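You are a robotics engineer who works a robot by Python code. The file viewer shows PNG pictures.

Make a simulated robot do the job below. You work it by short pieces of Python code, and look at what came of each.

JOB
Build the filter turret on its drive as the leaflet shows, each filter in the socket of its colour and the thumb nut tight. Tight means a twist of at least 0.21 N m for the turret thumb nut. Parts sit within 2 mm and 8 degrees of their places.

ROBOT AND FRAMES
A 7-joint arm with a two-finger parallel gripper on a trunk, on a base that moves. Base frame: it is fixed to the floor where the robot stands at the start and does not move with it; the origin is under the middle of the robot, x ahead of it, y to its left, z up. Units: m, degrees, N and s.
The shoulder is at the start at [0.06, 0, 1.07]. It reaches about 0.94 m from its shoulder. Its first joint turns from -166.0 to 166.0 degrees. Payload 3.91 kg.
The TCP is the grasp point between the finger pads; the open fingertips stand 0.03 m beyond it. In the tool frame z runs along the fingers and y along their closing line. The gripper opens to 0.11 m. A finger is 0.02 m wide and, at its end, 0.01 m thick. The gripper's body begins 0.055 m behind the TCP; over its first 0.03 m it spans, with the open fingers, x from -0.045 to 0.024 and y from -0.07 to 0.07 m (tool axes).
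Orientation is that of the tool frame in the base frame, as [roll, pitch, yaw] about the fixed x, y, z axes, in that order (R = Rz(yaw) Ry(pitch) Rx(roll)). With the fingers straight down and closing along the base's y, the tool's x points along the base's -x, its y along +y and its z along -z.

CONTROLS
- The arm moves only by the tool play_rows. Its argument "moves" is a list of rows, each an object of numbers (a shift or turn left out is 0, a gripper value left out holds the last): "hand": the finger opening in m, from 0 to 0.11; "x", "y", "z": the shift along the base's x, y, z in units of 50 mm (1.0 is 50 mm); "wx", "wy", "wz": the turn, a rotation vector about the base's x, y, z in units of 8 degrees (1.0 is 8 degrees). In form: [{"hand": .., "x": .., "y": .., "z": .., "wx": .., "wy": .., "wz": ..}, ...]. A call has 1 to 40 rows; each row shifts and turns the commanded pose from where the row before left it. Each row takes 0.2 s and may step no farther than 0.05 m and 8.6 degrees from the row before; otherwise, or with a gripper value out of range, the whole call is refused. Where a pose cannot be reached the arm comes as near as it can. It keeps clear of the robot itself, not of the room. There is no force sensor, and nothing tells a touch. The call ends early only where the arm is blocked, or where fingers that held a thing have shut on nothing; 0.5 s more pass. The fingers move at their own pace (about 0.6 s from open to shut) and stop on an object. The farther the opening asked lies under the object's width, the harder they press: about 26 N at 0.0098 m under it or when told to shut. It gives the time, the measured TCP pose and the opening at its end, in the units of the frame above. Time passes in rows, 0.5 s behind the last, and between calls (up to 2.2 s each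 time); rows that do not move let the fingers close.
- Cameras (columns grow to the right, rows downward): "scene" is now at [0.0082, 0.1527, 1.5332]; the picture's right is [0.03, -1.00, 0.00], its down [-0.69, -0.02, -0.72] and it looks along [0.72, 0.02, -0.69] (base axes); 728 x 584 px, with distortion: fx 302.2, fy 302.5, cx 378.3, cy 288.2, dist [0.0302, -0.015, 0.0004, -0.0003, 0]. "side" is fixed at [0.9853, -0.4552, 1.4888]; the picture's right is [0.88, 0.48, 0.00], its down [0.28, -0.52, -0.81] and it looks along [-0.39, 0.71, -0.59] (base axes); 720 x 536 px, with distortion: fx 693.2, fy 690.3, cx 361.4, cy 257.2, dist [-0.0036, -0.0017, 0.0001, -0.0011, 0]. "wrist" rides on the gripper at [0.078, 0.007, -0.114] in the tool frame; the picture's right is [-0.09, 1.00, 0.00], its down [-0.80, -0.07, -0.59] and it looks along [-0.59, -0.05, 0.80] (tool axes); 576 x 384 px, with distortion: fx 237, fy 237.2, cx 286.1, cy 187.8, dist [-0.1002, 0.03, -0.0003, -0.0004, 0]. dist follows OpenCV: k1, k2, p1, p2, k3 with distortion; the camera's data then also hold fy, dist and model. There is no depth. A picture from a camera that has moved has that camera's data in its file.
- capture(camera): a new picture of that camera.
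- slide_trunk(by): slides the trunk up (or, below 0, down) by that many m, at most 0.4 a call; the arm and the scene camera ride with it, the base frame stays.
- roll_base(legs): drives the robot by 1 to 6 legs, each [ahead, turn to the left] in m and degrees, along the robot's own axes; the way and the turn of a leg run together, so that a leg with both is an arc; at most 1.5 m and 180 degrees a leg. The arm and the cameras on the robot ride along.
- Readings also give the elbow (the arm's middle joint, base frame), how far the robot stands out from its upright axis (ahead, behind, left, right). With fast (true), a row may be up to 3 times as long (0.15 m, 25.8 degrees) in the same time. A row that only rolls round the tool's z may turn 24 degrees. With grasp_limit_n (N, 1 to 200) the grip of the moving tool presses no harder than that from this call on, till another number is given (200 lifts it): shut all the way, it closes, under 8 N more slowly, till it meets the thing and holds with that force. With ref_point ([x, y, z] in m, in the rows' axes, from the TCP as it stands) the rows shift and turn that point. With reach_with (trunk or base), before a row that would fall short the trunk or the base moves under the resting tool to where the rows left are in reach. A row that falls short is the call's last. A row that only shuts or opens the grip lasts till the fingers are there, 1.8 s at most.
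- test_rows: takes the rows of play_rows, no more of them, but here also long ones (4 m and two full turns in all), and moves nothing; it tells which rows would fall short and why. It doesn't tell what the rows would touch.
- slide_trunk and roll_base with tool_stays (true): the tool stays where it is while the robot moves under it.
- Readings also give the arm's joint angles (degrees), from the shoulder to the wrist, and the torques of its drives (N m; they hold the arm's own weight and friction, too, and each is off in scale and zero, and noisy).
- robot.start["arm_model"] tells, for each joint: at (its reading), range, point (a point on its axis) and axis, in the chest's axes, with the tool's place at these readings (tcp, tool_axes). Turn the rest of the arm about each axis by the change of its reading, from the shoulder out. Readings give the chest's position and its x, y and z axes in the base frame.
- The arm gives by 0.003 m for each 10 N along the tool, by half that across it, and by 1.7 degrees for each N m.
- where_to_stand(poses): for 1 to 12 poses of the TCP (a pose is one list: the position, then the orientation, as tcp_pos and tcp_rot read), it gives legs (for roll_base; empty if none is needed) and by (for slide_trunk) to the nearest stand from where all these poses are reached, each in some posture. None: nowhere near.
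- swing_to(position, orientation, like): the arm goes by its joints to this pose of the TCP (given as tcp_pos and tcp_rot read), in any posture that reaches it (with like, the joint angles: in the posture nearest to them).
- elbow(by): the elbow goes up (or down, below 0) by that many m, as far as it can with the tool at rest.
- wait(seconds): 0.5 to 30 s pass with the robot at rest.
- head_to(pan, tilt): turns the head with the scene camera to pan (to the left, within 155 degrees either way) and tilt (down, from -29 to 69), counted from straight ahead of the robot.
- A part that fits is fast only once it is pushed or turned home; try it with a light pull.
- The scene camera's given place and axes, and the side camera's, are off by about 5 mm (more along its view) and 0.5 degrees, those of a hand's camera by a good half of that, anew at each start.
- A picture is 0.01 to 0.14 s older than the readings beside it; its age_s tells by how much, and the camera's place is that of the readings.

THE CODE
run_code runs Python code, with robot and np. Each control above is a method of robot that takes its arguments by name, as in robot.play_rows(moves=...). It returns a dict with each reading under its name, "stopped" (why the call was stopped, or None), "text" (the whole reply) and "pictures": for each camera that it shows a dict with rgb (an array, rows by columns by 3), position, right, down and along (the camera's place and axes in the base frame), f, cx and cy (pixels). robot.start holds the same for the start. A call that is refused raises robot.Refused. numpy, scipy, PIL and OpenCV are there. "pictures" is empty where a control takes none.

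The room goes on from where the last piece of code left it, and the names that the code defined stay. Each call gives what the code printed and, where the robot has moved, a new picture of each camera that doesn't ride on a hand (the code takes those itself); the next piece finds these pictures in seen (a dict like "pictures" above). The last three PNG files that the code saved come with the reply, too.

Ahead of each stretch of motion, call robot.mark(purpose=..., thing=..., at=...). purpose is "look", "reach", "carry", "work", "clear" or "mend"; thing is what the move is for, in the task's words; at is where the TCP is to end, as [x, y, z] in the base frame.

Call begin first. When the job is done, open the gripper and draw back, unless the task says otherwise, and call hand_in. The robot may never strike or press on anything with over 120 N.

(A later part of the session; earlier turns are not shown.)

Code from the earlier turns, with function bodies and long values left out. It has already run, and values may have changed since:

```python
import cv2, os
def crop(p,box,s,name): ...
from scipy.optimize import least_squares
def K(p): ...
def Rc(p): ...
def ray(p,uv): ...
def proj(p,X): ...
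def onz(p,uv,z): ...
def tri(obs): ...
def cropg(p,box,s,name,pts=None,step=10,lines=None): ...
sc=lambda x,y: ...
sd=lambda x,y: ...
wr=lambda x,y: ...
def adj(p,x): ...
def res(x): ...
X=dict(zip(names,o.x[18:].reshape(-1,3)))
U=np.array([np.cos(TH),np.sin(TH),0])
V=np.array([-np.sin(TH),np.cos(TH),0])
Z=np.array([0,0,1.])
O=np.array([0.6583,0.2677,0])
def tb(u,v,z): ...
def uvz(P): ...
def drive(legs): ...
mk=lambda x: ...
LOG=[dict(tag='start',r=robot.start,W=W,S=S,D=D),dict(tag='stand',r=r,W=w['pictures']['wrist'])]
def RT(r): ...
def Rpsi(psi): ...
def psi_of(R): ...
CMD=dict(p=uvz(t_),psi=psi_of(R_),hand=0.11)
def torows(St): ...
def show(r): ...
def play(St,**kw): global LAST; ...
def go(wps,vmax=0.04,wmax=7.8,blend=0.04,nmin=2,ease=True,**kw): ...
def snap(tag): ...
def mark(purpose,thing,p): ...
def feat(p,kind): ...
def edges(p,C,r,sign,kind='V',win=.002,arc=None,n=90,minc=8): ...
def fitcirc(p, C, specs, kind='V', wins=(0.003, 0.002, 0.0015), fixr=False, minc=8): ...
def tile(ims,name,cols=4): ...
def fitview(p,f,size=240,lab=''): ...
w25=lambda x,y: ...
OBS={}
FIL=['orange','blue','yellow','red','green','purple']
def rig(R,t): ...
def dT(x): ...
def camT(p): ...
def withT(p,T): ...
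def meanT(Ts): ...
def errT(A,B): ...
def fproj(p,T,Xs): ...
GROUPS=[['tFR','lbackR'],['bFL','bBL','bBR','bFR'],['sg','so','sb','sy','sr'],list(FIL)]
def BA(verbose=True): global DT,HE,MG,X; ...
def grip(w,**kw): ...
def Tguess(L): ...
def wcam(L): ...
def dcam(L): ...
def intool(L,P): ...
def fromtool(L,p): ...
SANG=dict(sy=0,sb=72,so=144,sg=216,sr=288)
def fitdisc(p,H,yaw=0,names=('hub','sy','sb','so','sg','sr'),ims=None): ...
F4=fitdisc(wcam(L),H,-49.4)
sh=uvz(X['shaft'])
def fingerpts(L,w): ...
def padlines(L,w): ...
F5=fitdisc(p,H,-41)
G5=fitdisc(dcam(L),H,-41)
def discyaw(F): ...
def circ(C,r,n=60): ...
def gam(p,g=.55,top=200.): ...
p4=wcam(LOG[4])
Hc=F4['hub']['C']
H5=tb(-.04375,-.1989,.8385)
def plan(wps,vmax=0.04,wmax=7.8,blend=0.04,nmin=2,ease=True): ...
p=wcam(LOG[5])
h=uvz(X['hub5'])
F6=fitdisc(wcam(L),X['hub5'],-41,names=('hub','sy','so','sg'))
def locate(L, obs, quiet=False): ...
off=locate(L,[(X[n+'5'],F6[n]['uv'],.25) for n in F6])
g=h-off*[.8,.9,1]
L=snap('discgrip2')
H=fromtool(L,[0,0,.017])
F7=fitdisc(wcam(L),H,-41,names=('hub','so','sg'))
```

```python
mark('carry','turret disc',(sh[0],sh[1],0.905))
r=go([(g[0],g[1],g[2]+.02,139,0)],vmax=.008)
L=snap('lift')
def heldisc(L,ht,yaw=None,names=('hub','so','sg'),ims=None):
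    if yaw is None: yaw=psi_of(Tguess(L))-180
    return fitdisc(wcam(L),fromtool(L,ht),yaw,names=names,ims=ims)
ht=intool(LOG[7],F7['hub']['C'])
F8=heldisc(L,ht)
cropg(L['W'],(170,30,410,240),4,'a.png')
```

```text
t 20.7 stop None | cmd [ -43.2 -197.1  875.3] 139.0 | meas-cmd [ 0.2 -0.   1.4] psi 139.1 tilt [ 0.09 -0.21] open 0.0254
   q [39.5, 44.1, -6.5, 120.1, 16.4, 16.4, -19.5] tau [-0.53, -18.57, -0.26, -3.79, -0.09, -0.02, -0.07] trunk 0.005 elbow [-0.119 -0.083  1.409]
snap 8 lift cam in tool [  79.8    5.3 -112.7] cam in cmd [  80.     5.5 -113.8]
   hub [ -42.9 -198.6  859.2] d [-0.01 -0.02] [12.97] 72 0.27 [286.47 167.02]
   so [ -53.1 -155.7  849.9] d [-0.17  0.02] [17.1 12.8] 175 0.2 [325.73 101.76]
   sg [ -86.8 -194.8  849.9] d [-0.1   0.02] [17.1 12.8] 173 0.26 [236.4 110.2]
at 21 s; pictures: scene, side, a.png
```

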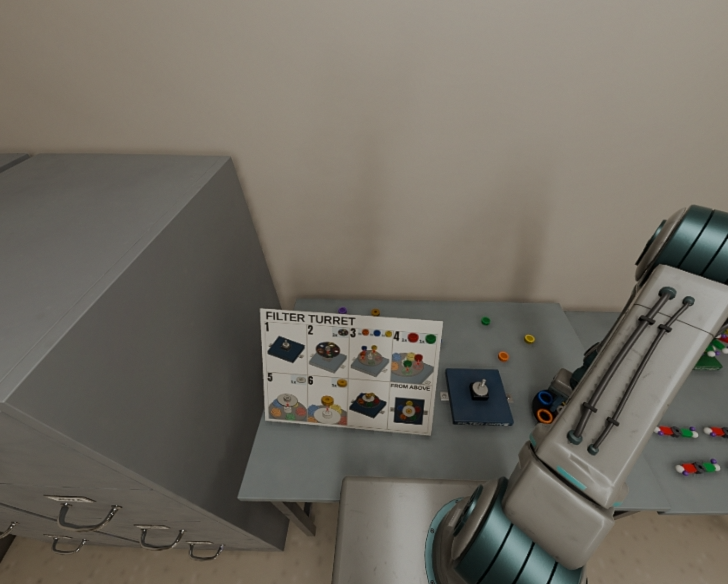

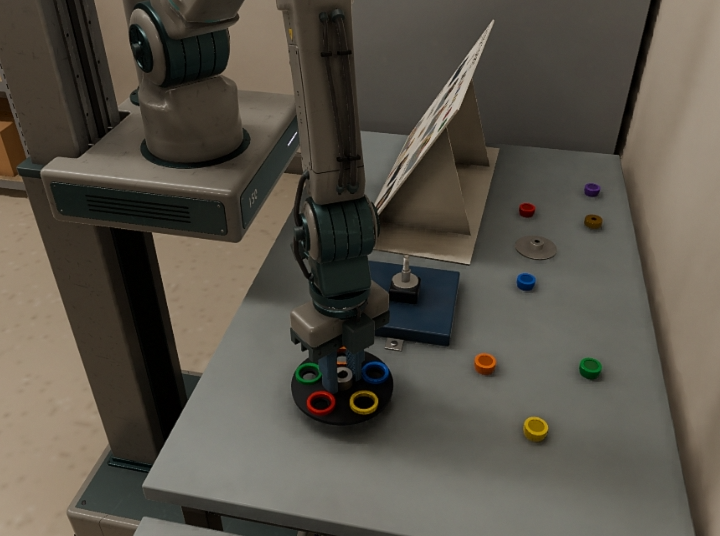

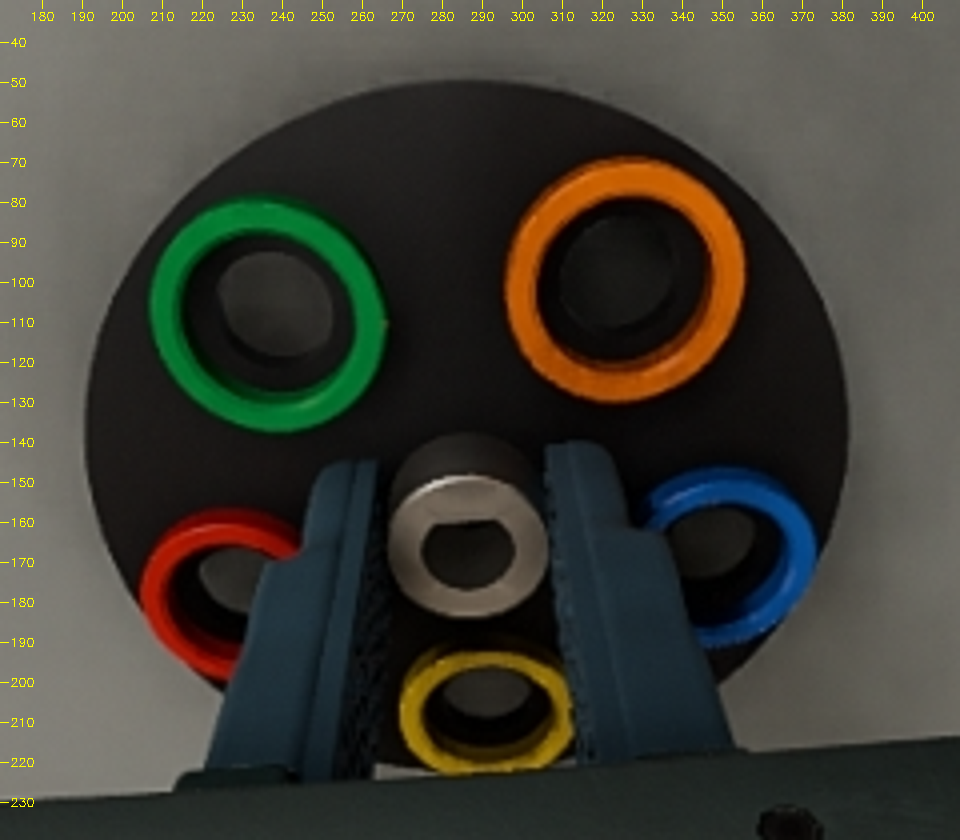

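```python
sh=uvz(X['shaft'])
def toolvec(p,psi): return uvz(O+Rpsi(psi)@np.array(p,float))
tgt=sh-toolvec([ht[0],ht[1],0],180);tgt[2]=sh[2]+ht[2]+.0197+.006;print(tgt)
r=go([(g[0]+.005,g[1]+.02,0.968,150,0),(tgt[0],tgt[1],0.972,180,0),(*tgt,180,0,.008)],vmax=0.024,blend=.05)
L=snap('dischover')
F9=heldisc(L,ht)
G9=fitdisc(dcam(L),fromtool(L,ht),0,names=('sy','so','sg','sr'));print(discyaw(G9),sh)
cropg(L['W'],(130,0,450,240),4,'a.png')
cropg(L['D'],(330,180,490,350),6,'b.png')
```

```text
[ 0.0046 -0.0045  0.9538]
t 24.2 stop None | cmd [  4.6  -4.5 953.8] 180.0 | meas-cmd [ 0.  -0.1  1.2] psi 180.0 tilt [0. 0.] open 0.0254
   q [15.5, 28.1, -1.8, 132.7, 3.0, 19.2, -20.4] tau [-1.52, -14.23, 0.47, -4.17, -0.11, 0.03, 0.06] trunk 0.005 elbow [-0.135  0.045  1.476]
snap 9 dischover cam in tool [  79.2    7.9 -111.8] cam in cmd [  79.2    7.8 -113. ]
   hub [  5.9  -4.3 937.1] d [-0.03 -0.02] [12.98] 69 0.24 [286.46 166.97]
   so [-29.8  21.5 927.8] d [-0.18 -0.06] [17.1 12.8] 168 0.2 [325.71 101.64]
   sg [-29.8 -30.1 927.8] d [-0.14 -0.01] [17.1 12.8] 171 0.28 [236.43 110.12]
   sy [ 49.3  -5.9 927.8] d [-0.66 -1.64] [17.1 12.8] 163 0.24 [437.65 249.93]
   so [-30.4  20.5 927.8] d [-0.78 -1.06] [17.1 12.8] 177 0.29 [383.99 232.96]
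   sg [-30.4 -31.4 927.8] d [-0.76 -1.32] [17.1 12.8] 177 0.29 [377.42 253.77]
   sr [ 18.9 -48.  927.8] d [-0.68 -1.85] [17.1 12.8] 162 0.3 [411.45 265.13]
(np.float64(-0.24029299673494348), np.float64(1.0040106450736175), array([ 5.2773, -5.7103])) [ 0.0055 -0.0044  0.9105]
at 24 s; pictures: scene, side, a.png, b.png
```

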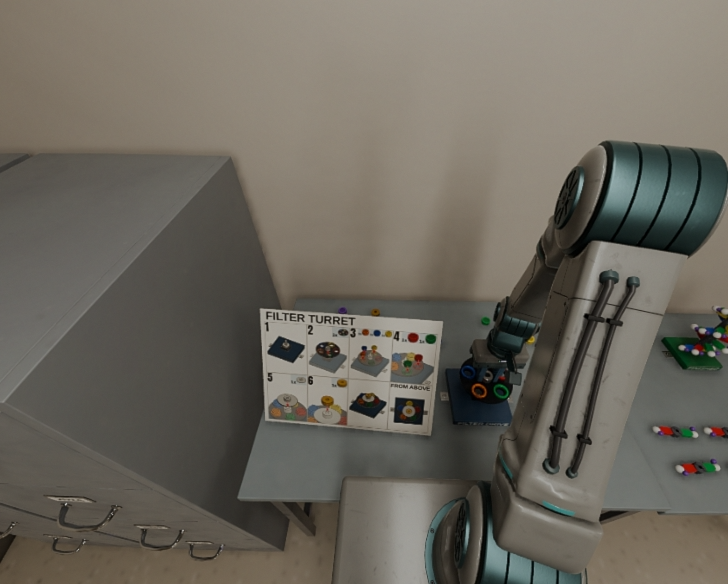

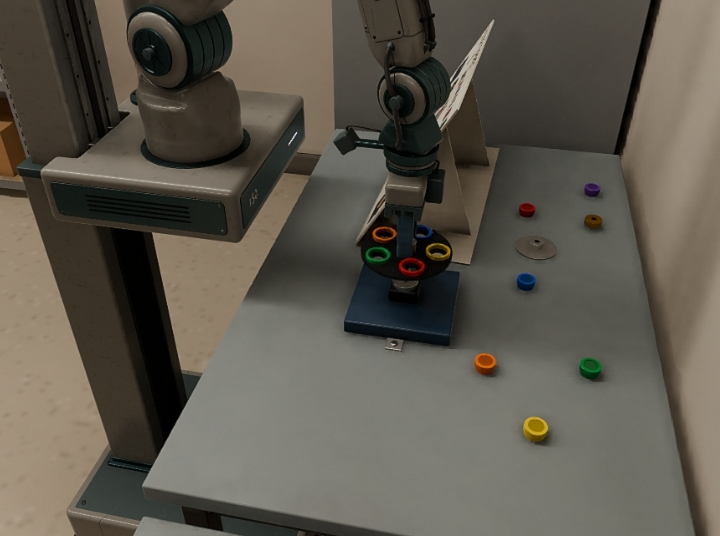

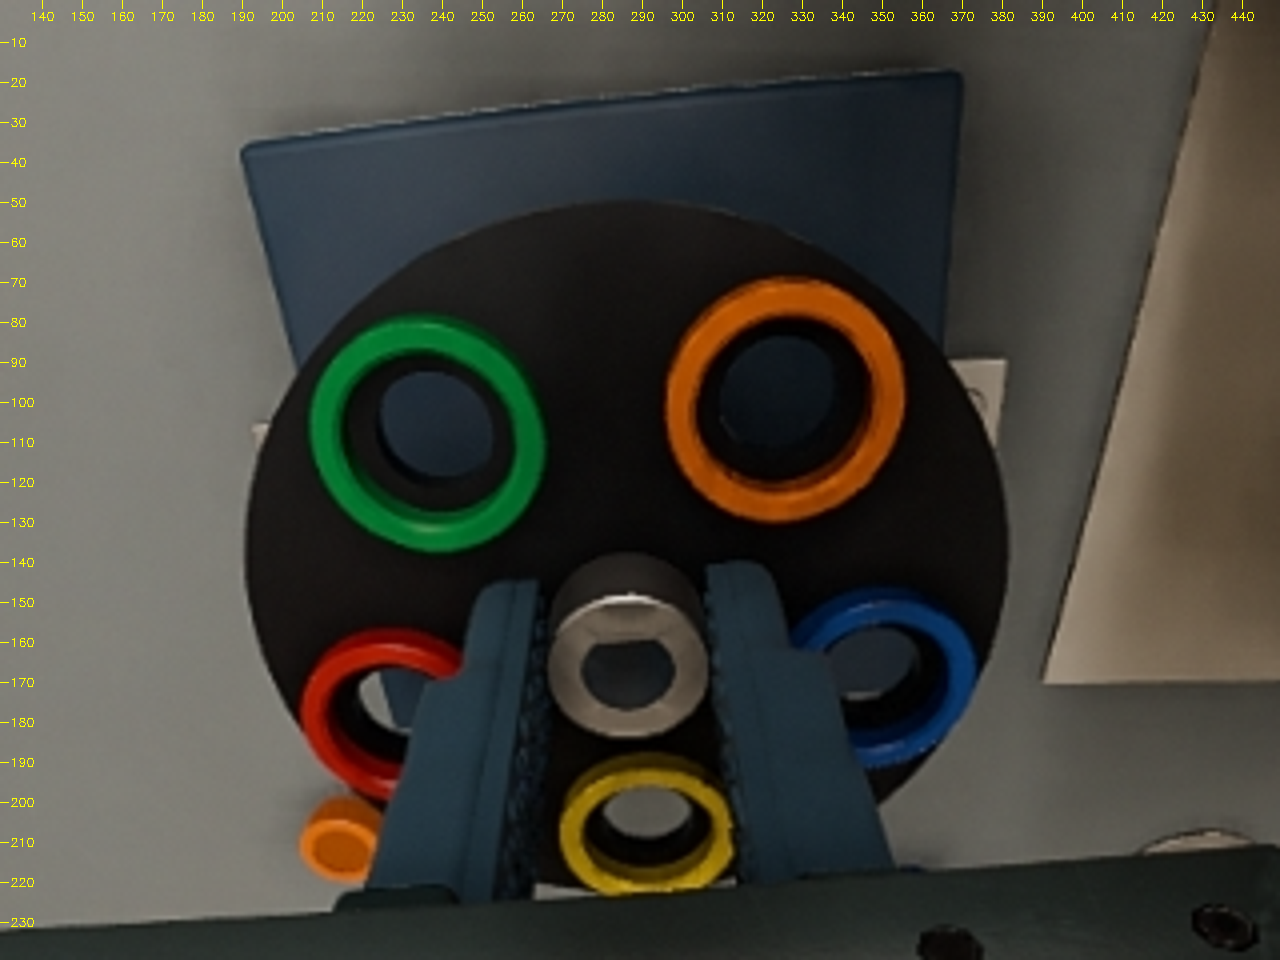

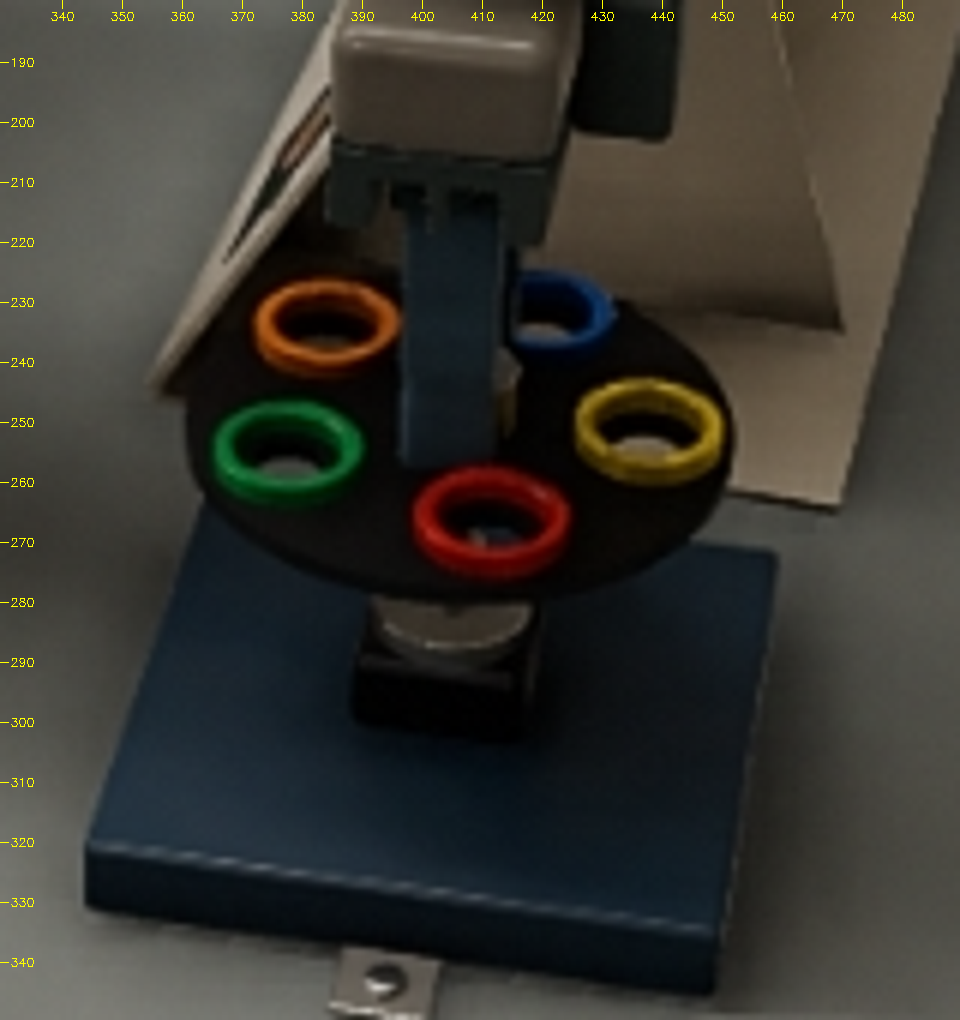

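```python
c4=lambda x,y:np.array([130+(x+.5)/4-.5,(y+.5)/4-.5])
OBS['W',9]=dict(bFR=(c4(240,146),.7),bFL=(c4(963,72),.7),lbackR=(c4(1043,682),.5));OBS['D',9]={}
f=fitcirc(wcam(L),X['orange'],[(.0141,-1)],kind='C',minc=3,fixr=True);OBS['W',9]['orange']=(f['uv'],.4)
F9=heldisc(L,ht,names=('hub','so','sg','sy'))
for n in ['so','sg','sy']:
    X[n+'9']=F9[n]['C'].copy();OBS['W',9][n+'9']=(F9[n]['uv'],.25);OBS['D',9][n+'9']=(G9[n]['uv'],.2)
BA(False)
F9=heldisc(L,ht,names=('hub','so','sg','sy'));print([np.round(uvz(X[n+'9'])*1e3,1) for n in ['so','sg','sy']],uvz(X['shaft']),(uvz(L['T'][:3,3])-CMD['p'])*1e3)
def rect(p,C,half,px=.0001,pts=None,g=None):
    s=np.arange(-half,half,px);vv,uu=np.meshgrid(-s,-s)
    P=C+uu.reshape(-1,1)*U+vv.reshape(-1,1)*V
    m=fproj(p,camT(p),P).reshape(len(s),len(s),2).astype(np.float32)
    im=cv2.remap(p['rgb'] if g is None else gam(p,g),m[...,0],m[...,1],cv2.INTER_CUBIC);n=len(s)
    for k in range(-int(half*1e3),int(half*1e3)+1):
        x=int(round(n/2+k*.001/px));cv2.line(im,(x,n//2-(6 if k%5==0 else 2)),(x,n//2+(6 if k%5==0 else 2)),(255,0,255),1);cv2.line(im,(n//2-(6 if k%5==0 else 2),x),(n//2+(6 if k%5==0 else 2),x),(255,0,255),1)
    return im
Sh=X['shaft']
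tile([rect(wcam(L),F9['hub']['C'],.012,.00005),rect(wcam(LOG[2]),X['flange'],.012,.00005),rect(wcam(LOG[2]),np.r_[Sh[:2],.8865],.012,.00005),rect(wcam(LOG[2]),Sh,.012,.00005),rect(wcam(LOG[5]),np.r_[Sh[:2],.8865],.012,.00005),rect(wcam(LOG[5]),Sh,.012,.00005)],'a.png',3)
p=wcam(LOG[5]);cropg(p,(430,0,520,70),14,'b.png',pts=proj(p,np.r_[circ(X['flange'],.0067,30),circ(np.r_[Sh[:2],.8865],.0067,30),circ(Sh,.004,20)]))
```

```text
hub [  5.9  -4.3 937.1] d [-0.03 -0.02] [12.98] 69 0.24 [286.46 166.97]
   so [-29.8  21.5 927.8] d [-0.18 -0.06] [17.1 12.8] 168 0.2 [325.71 101.64]
   sg [-29.8 -30.1 927.8] d [-0.14 -0.01] [17.1 12.8] 171 0.28 [236.43 110.12]
   sy [ 49.4  -4.3 927.8] d [-0.57 -0.02] [17.1 12.8] 143 0.31 [291.56 208.77]
cost 39.0 HE [  77.2477    6.4022 -109.1921] corr [-0.5767 -0.1221  4.1302 -0.3123  0.034   0.2916] +- [0.2841 0.3086 0.9083 0.0948 0.0883 0.0721] 
 D [1.8418 6.5124 1.9961 0.1696 0.1009 0.013 ] pad [-0.4259  0.3599]
   hub [  5.5  -4.5 936.7] d [-0.02 -0.06] [13.] 69 0.25 [286.46 166.98]
   so [-30.3  21.4 927.4] d [-0.25 -0.07] [17.1 12.8] 167 0.2 [325.72 101.65]
   sg [-30.2 -30.4 927.4] d [-0.18 -0.1 ] [17.1 12.8] 168 0.26 [236.42 110.15]
   sy [ 49.   -4.4 927.4] d [-0.48 -0.03] [17.1 12.8] 143 0.29 [291.55 208.76]
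[array([-30.4,  21.3, 927.7]), array([-30.3, -30.4, 927.5]), array([ 49.3,  -4.4, 927.1])] [ 0.0056 -0.0041  0.9106] [-0.0134 -0.0202  0.5068]
at 24 s; pictures: a.png, b.png
```

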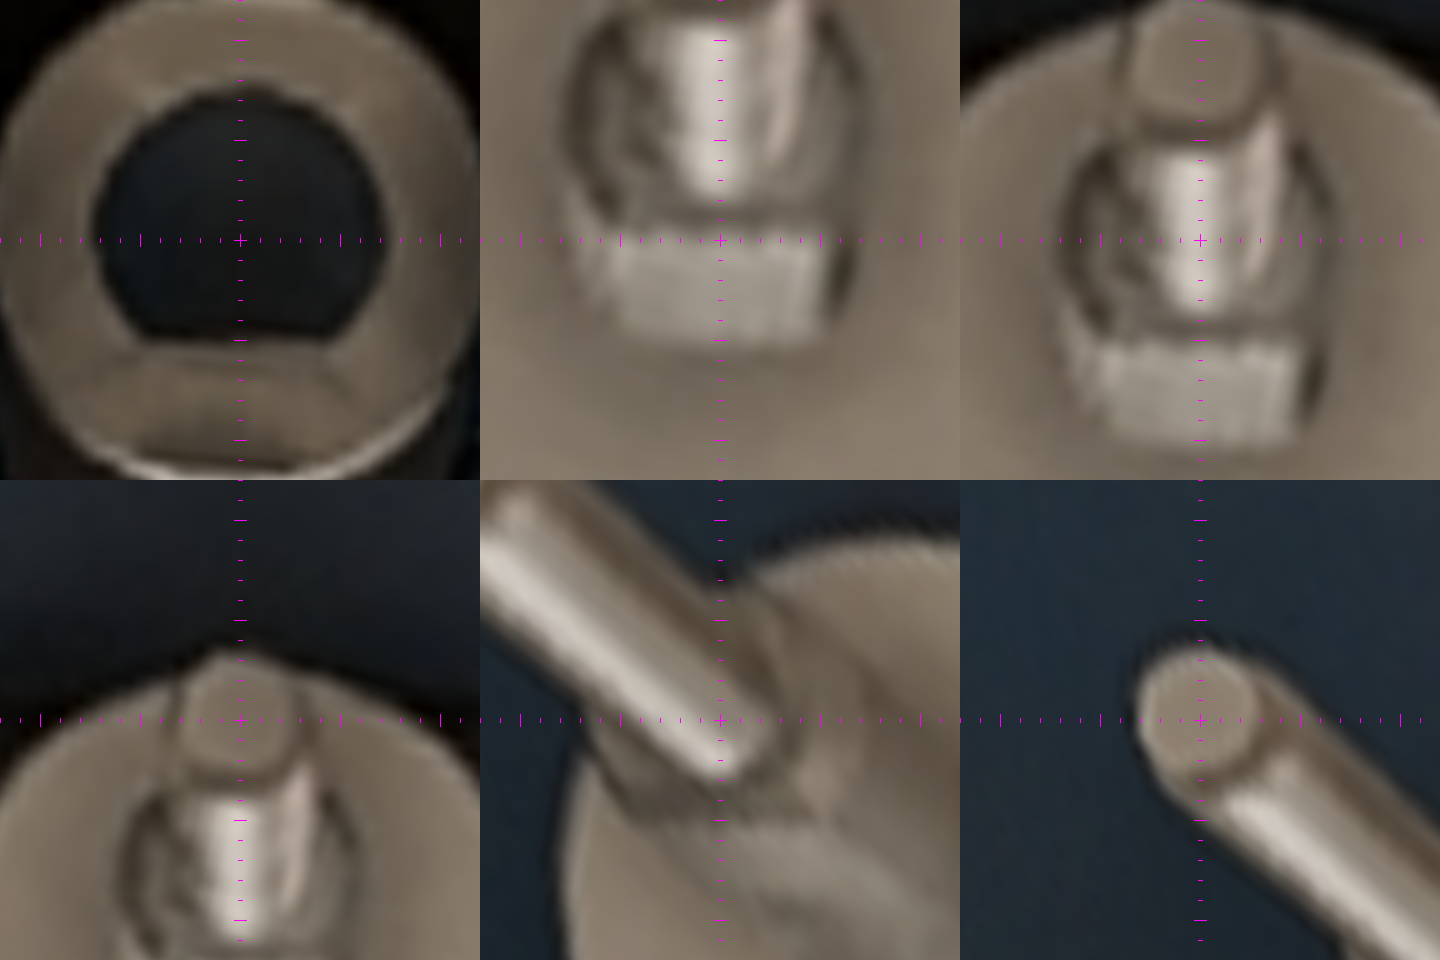

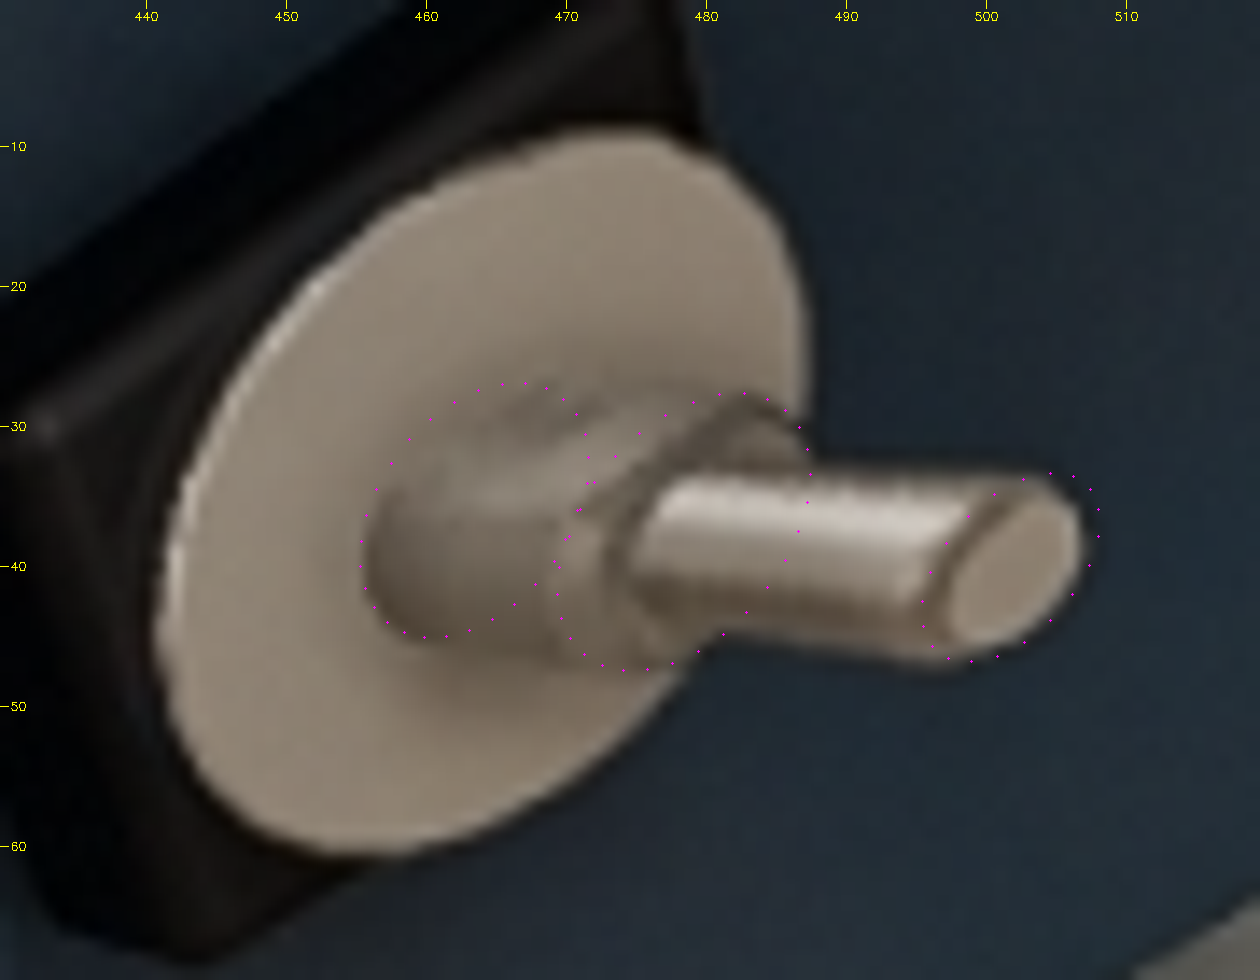

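```python
r=go([(0.0044,-0.0042,0.945,180,0),(0.0047,-0.0041,0.9252,180,0)],vmax=.008)
L=snap('discstud')
F10=heldisc(L,ht)
G10=fitdisc(dcam(L),fromtool(L,ht),0,names=('sy','so','sg','sr'));print(discyaw(G10))
p=wcam(L);Hc=F10['hub']['C']
tile([rect(p,Hc,.014,.00005,g=.8),rect(p,np.r_[Hc[:2],X['shaft'][2]],.014,.00005,g=.8)],'b.png',2)
cropg(L['W'],(130,0,450,240),4,'a.png')
```

```text
t 25.8 stop None | cmd [  4.7  -4.1 925.2] 180.0 | meas-cmd [ 0.1 -0.4  0.3] psi 180.0 tilt [-0.1  0. ] open 0.0254
   q [15.9, 32.7, -1.3, 132.5, 3.2, 14.9, -20.6] tau [-0.66, -15.17, 0.62, -3.91, -0.08, -0.04, -0.01] trunk 0.005 elbow [-0.114  0.038  1.46 ]
snap 10 discstud cam in tool [  79.9    8.7 -113.4] cam in cmd [  79.6    8.2 -113.8]
   hub [  5.6  -3.7 908.4] d [-0.01 -0.08] [12.99] 69 0.27 [286.42 166.99]
   so [-30.2  22.2 899.1] d [-0.23 -0.05] [17.1 12.8] 174 0.2 [325.74 101.68]
   sg [-30.2 -29.6 899.1] d [-0.18 -0.12] [17.1 12.8] 172 0.25 [236.41 110.15]
   sy [ 49.   -5.  899.1] d [-0.59 -1.31] [17.1 12.8] 170 0.26 [436.07 266.33]
   so [-30.7  21.8 899.1] d [-0.68 -0.45] [17.1 12.8] 169 0.33 [383.49 249.01]
   sg [-30.7 -30.3 899.1] d [-0.73 -0.78] [17.1 12.8] 171 0.27 [376.95 270.12]
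   sr [ 18.7 -46.8 899.1] d [-0.49 -1.29] [17.1 12.8] 171 0.31 [410.42 281.63]
(np.float64(-0.3193000635653724), np.float64(1.0043548876545427), array([ 5.0693, -4.5848]))
at 26 s; pictures: scene, side, b.png, a.png
```

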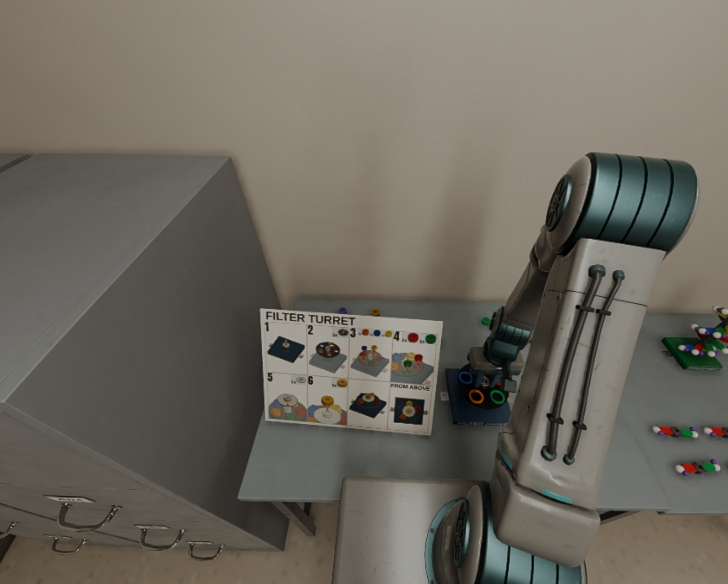

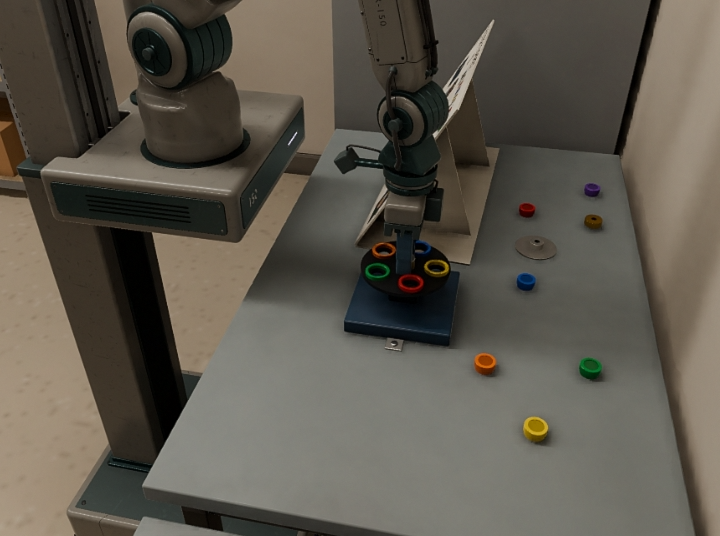

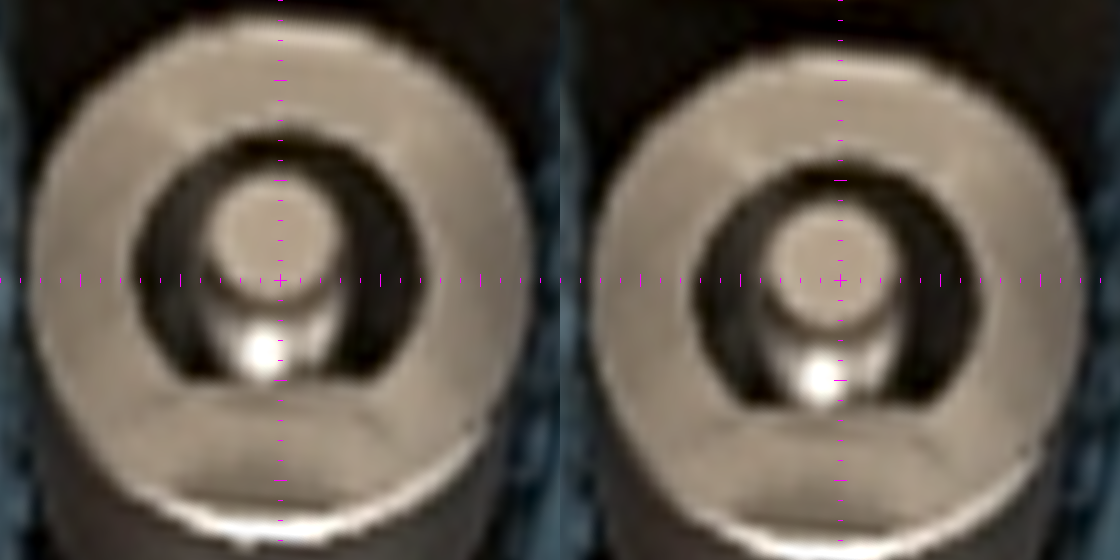

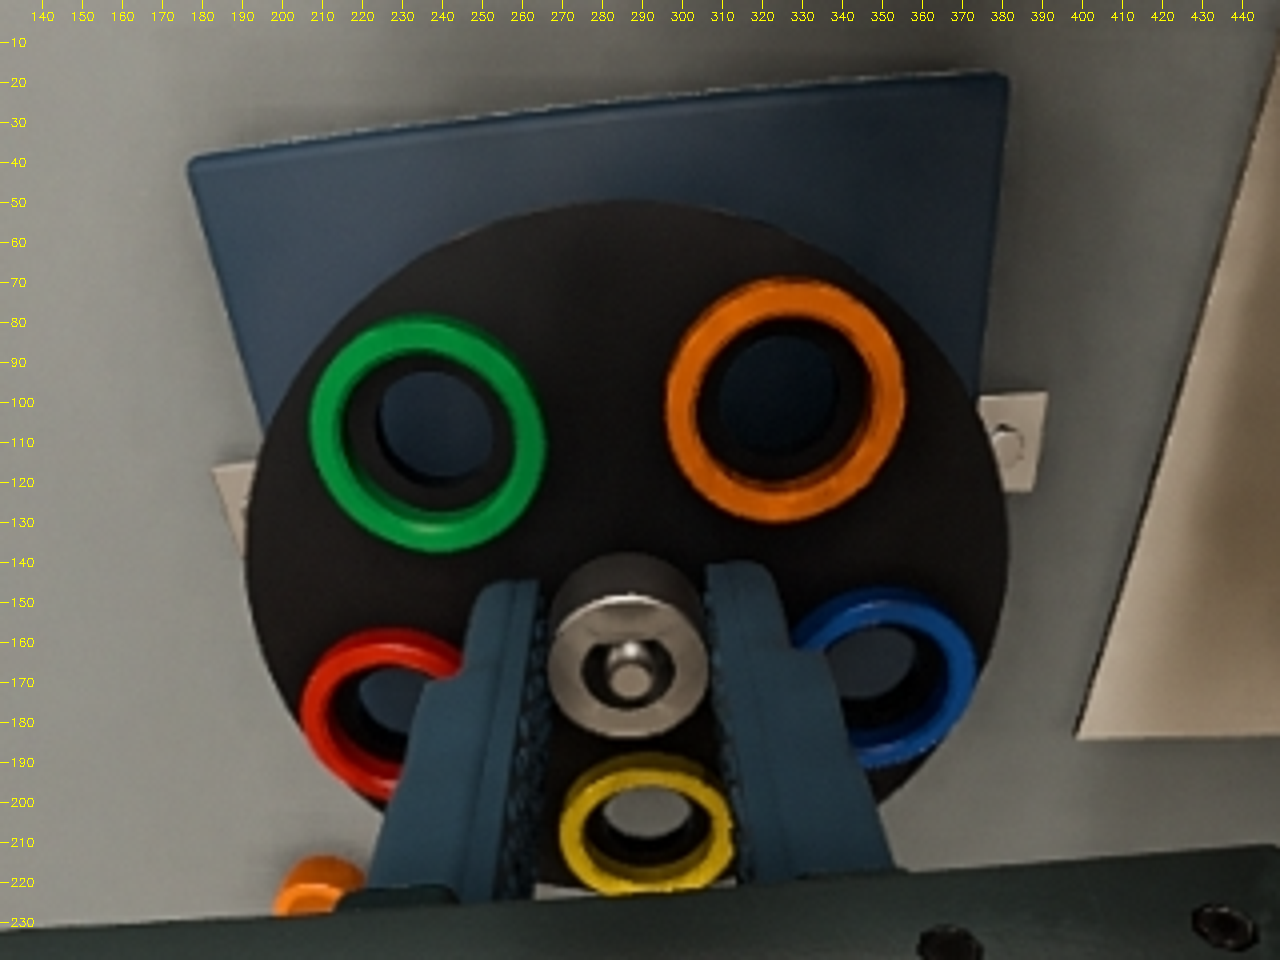

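```python
def dz(): return (uvz(LAST['tcp_pos'])-CMD['p'])[2]
pu,pv=0.0052,-0.0037
r=go([(pu,pv,0.9238,180.2,0,.002),(pu,pv,0.916,180.2,0,.004)],blend=.001,ease=False)
if dz()<.0025:
    mark('work','turret disc',(pu,pv,0.9048))
    r=go([(pu,pv,0.9005,180.2,0)],vmax=.005,ease=(1,3))
L=snap('discpress')
F11=heldisc(L,ht)
G11=fitdisc(dcam(L),fromtool(L,ht),0,names=('sy','so','sg','sr'));print(discyaw(G11))
cropg(L['W'],(130,0,450,240),4,'a.png')
cropg(L['D'],(330,180,490,350),5,'b.png')
```

```text
t 26.6 stop None | cmd [  5.2  -3.7 916. ] 180.2 | meas-cmd [-0.9 -0.1 -0.5] psi 180.0 tilt [0.1 0.1] open 0.0254
   q [16.2, 34.3, -1.0, 132.5, 3.3, 13.2, -20.7] tau [-0.97, -15.57, -0.17, -2.54, -0.17, 0.49, 0.06] trunk 0.005 elbow [-0.105  0.033  1.453]
t 27.8 stop None | cmd [  5.2  -3.7 900.5] 180.2 | meas-cmd [ 0.7 -0.9  4.8] psi 180.0 tilt [-0.1  0. ] open 0.0254
   q [16.0, 36.2, -1.1, 131.8, 3.3, 12.2, -20.6] tau [-0.96, -11.46, 1.03, -3.63, -0.1, -0.69, 0.02] trunk 0.005 elbow [-0.098  0.029  1.447]
snap 11 discpress cam in tool [  80.8    8.9 -113.3] cam in cmd [  79.8    8.3 -118.2]
   hub [  6.2  -3.7 888.1] d [-0.08 -0.02] [13.02] 57 0.24 [286.51 166.9 ]
   so [-29.5  22.2 878.8] d [-0.25 -0.01] [17.1 12.8] 176 0.21 [325.8  101.63]
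   sg [-29.6 -29.5 878.8] d [-0.24 -0.03] [17.1 12.8] 168 0.25 [236.53 110.04]
   sy [ 50.   -4.4 878.8] d [-0.24 -0.69] [17.1 12.8] 178 0.27 [435.91 277.52]
   so [-30.   21.7 878.8] d [-0.64 -0.5 ] [17.1 12.8] 177 0.28 [383.68 260.27]
   sg [-30.  -30.1 878.8] d [-0.7  -0.58] [17.1 12.8] 177 0.25 [377.26 281.5 ]
   sr [ 19.2 -46.4 878.8] d [-0.7  -0.87] [17.1 12.8] 174 0.32 [410.16 292.99]
(np.float64(-0.15886029541291588), np.float64(1.0042380669911495), array([ 5.7527, -4.2795]))
at 28 s; pictures: scene, side, a.png, b.png
```

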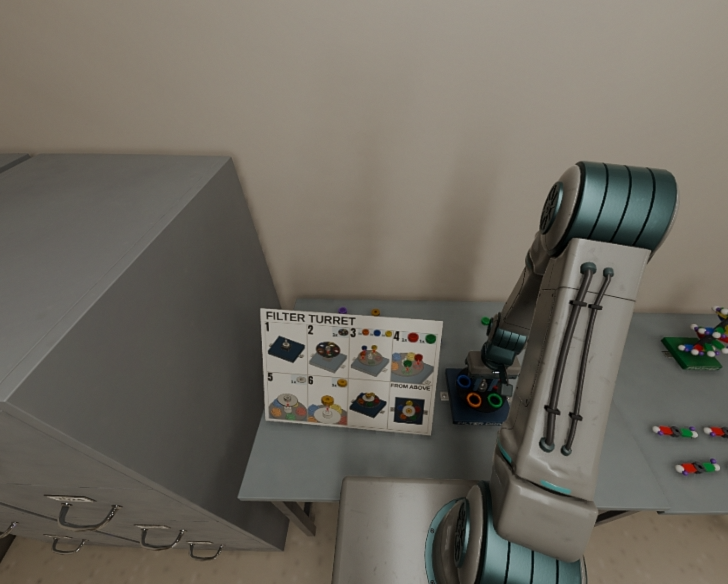

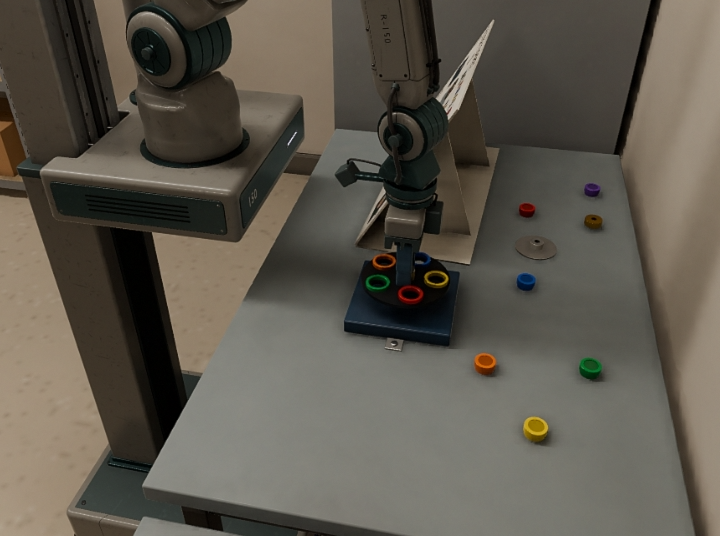

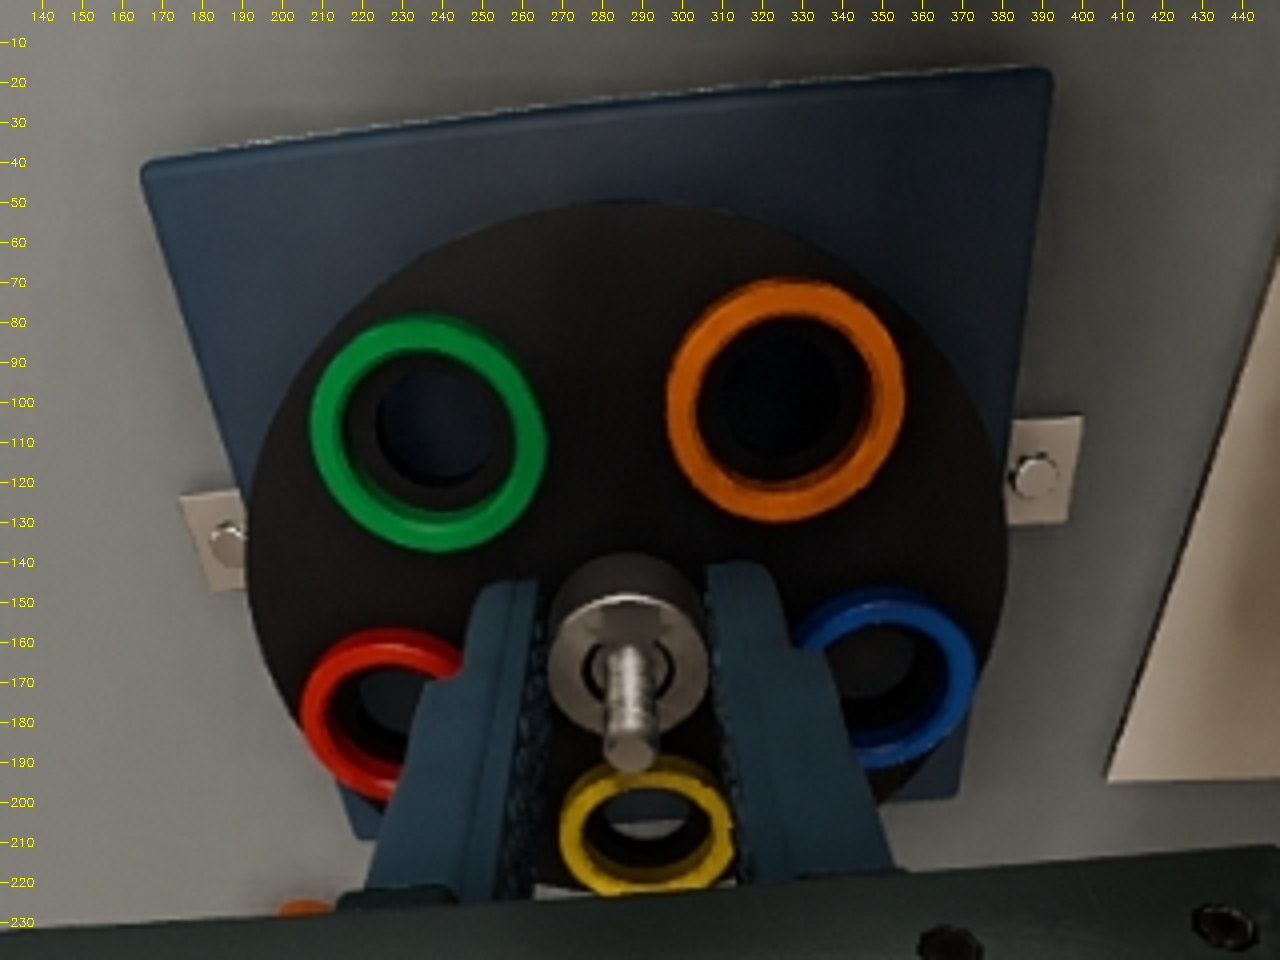

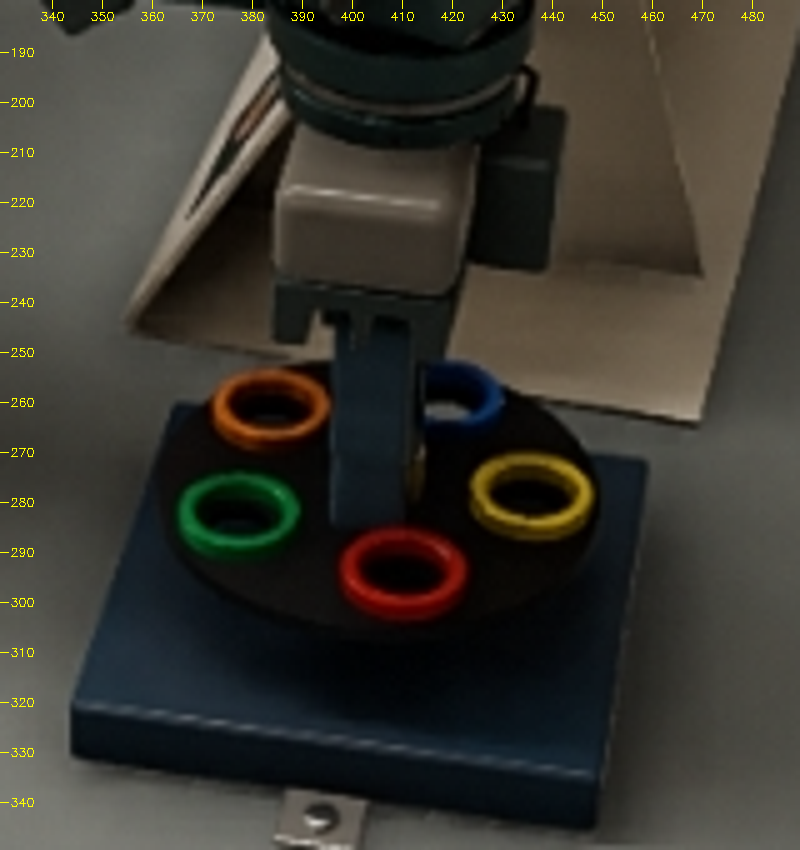

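```python
r=go([(pu,pv,0.9068,180.2,0)],vmax=.003,ease=False)
L=snap('discpull')
F12=heldisc(L,ht)
G12=fitdisc(dcam(L),fromtool(LOG[11],ht),0,names=('sy','so','sg','sr'));print(discyaw(G12))
print('side px change',np.mean([G12[n]['uv']-G11[n]['uv'] for n in G12],0),'(0.56 px per mm)')
tile([cropg(LOG[i]['W'],(250,130,325,205),8,None) for i in (11,12)],'a.png',2)
```

```text
t 28.6 stop None | cmd [  5.2  -3.7 906.8] 180.2 | meas-cmd [ 0.8 -0.9 -1.5] psi 180.0 tilt [-0.2  0. ] open 0.0254
   q [16.0, 36.0, -1.1, 131.9, 3.3, 12.2, -20.6] tau [-0.83, -17.49, 0.65, -4.97, -0.05, -0.34, 0.03] trunk 0.005 elbow [-0.099  0.032  1.446]
snap 12 discpull cam in tool [  80.7    9.  -113.2] cam in cmd [  79.5    8.4 -112. ]
   hub [  6.4  -3.5 888.1] d [-0.01  0.01] [13.05] 58 0.24 [286.56 166.99]
   so [-29.4  22.4 878.8] d [-0.24  0.02] [17.1 12.8] 176 0.2 [325.83 101.64]
   sg [-29.4 -29.4 878.8] d [-0.24 -0.07] [17.1 12.8] 170 0.26 [236.48 110.05]
   sy [ 50.2  -4.2 878.8] d [-0.07 -0.55] [17.1 12.8] 171 0.25 [436.05 277.48]
   so [-29.8  22.  878.8] d [-0.52 -0.21] [17.1 12.8] 175 0.27 [383.8  260.17]
   sg [-29.9 -29.9 878.8] d [-0.61 -0.43] [17.1 12.8] 178 0.24 [377.34 281.45]
   sr [ 19.3 -46.3 878.8] d [-0.62 -0.8 ] [17.1 12.8] 175 0.32 [410.23 292.97]
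(np.float64(-0.2238990545879984), np.float64(1.0056180107559844), array([ 5.8908, -4.1079]))
side px change [ 0.1023 -0.0561] (0.56 px per mm)
at 29 s; pictures: scene, side, a.png
```

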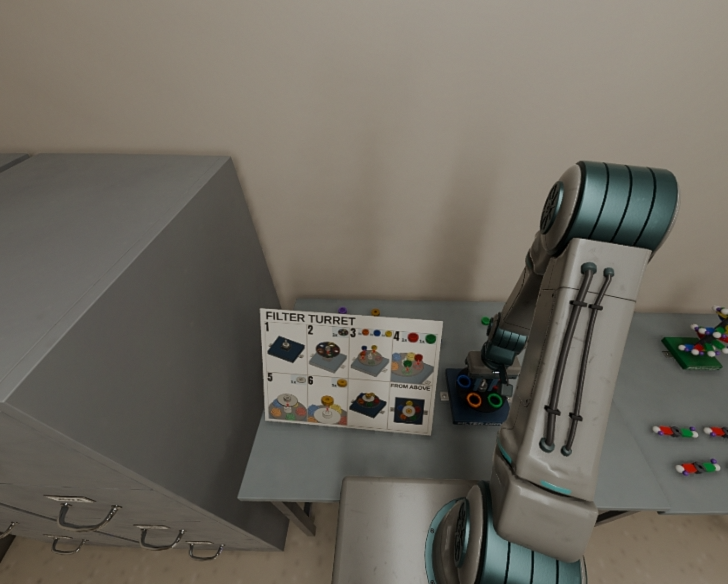

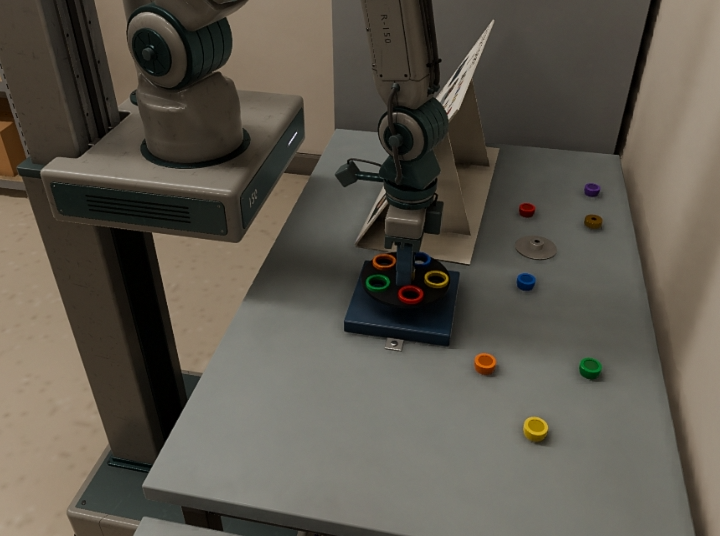

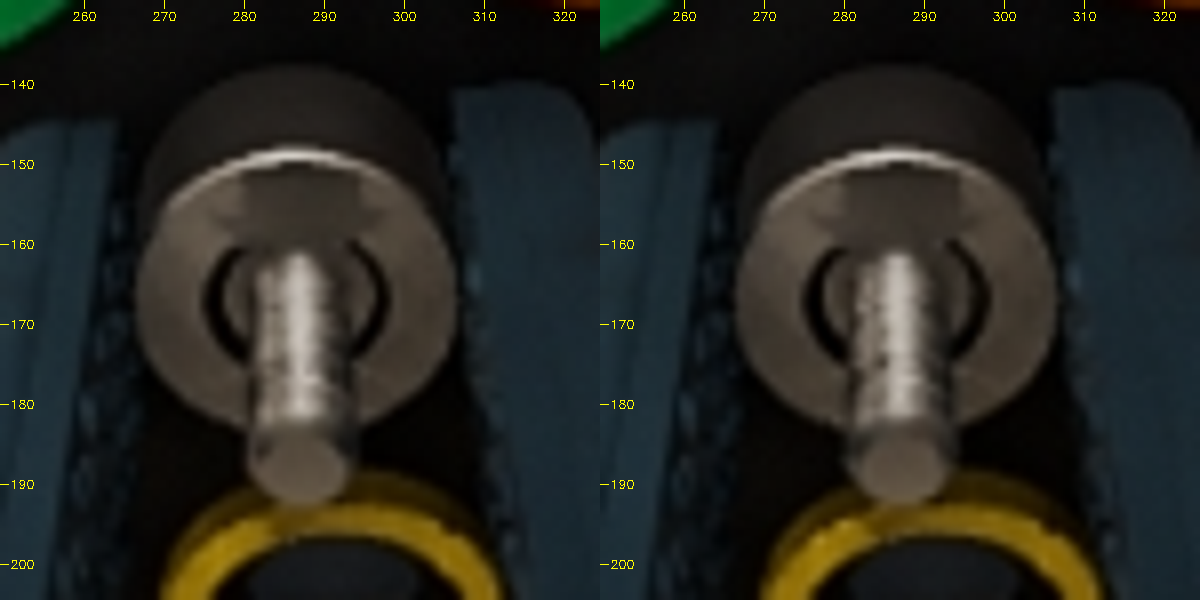

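```python
mark('clear','turret disc',(pu,pv,0.96))
r=grip(0.029)
fo=uvz(X['orange'])
mark('reach','orange filter',(fo[0],fo[1],0.8545))
r=go([(pu,pv,0.918,180,0.029,.02),(pu+.006,pv,0.97,180,0.044),(fo[0],fo[1],0.945,180,0.044),(fo[0],fo[1],0.875,180,0.044)],vmax=.035,blend=.03)
L=snap('preorange')
cropg(L['W'],(0,0,576,384),2,'a.png',step=20)
cropg(L['W'],(235,105,340,200),10,'b.png')
tile([cropg(gam(LOG[0]['D'],.7),(c[0]-20,c[1]-15,c[0]+20,c[1]+25),12,None) for c in [np.round(proj(dcam(L),X[n])) for n in ['yellow','green','blue','nut']]]+[cropg(gam(LOG[3]['W'],.7),(492,137,542,187),9.6,None),cropg(gam(LOG[5]['W'],.7),(528,98,570,140),11.4,None)],'c.png',3)
```

```text
t 29.4 stop None | cmd [  5.2  -3.7 906.8] 180.2 | meas-cmd [0.6 0.7 0.6] psi 180.4 tilt [ 0.  -0.1] open 0.0294
   q [15.7, 35.8, -1.3, 132.1, 3.1, 11.9, -20.5] tau [-0.72, -15.19, 0.27, -2.91, -0.11, 0.05, 0.0] trunk 0.005 elbow [-0.098  0.033  1.445]
t 31.8 stop None | cmd [ 130.1 -110.3  875. ] 180.0 | meas-cmd [ 1.1  0.8 -0.6] psi 180.4 tilt [ 0.  -0.1] open 0.0434
   q [23.0, 51.0, -1.3, 100.5, 2.0, 28.3, -26.3] tau [-0.94, -20.89, 0.22, -4.75, -0.12, -0.02, -0.04] trunk 0.005 elbow [-0.048 -0.024  1.369]
snap 13 preorange cam in tool [  79.7    6.8 -113.8] cam in cmd [  78.7    7.3 -113.2]
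at 32 s; pictures: scene, side, a.png, b.png, c.png
```

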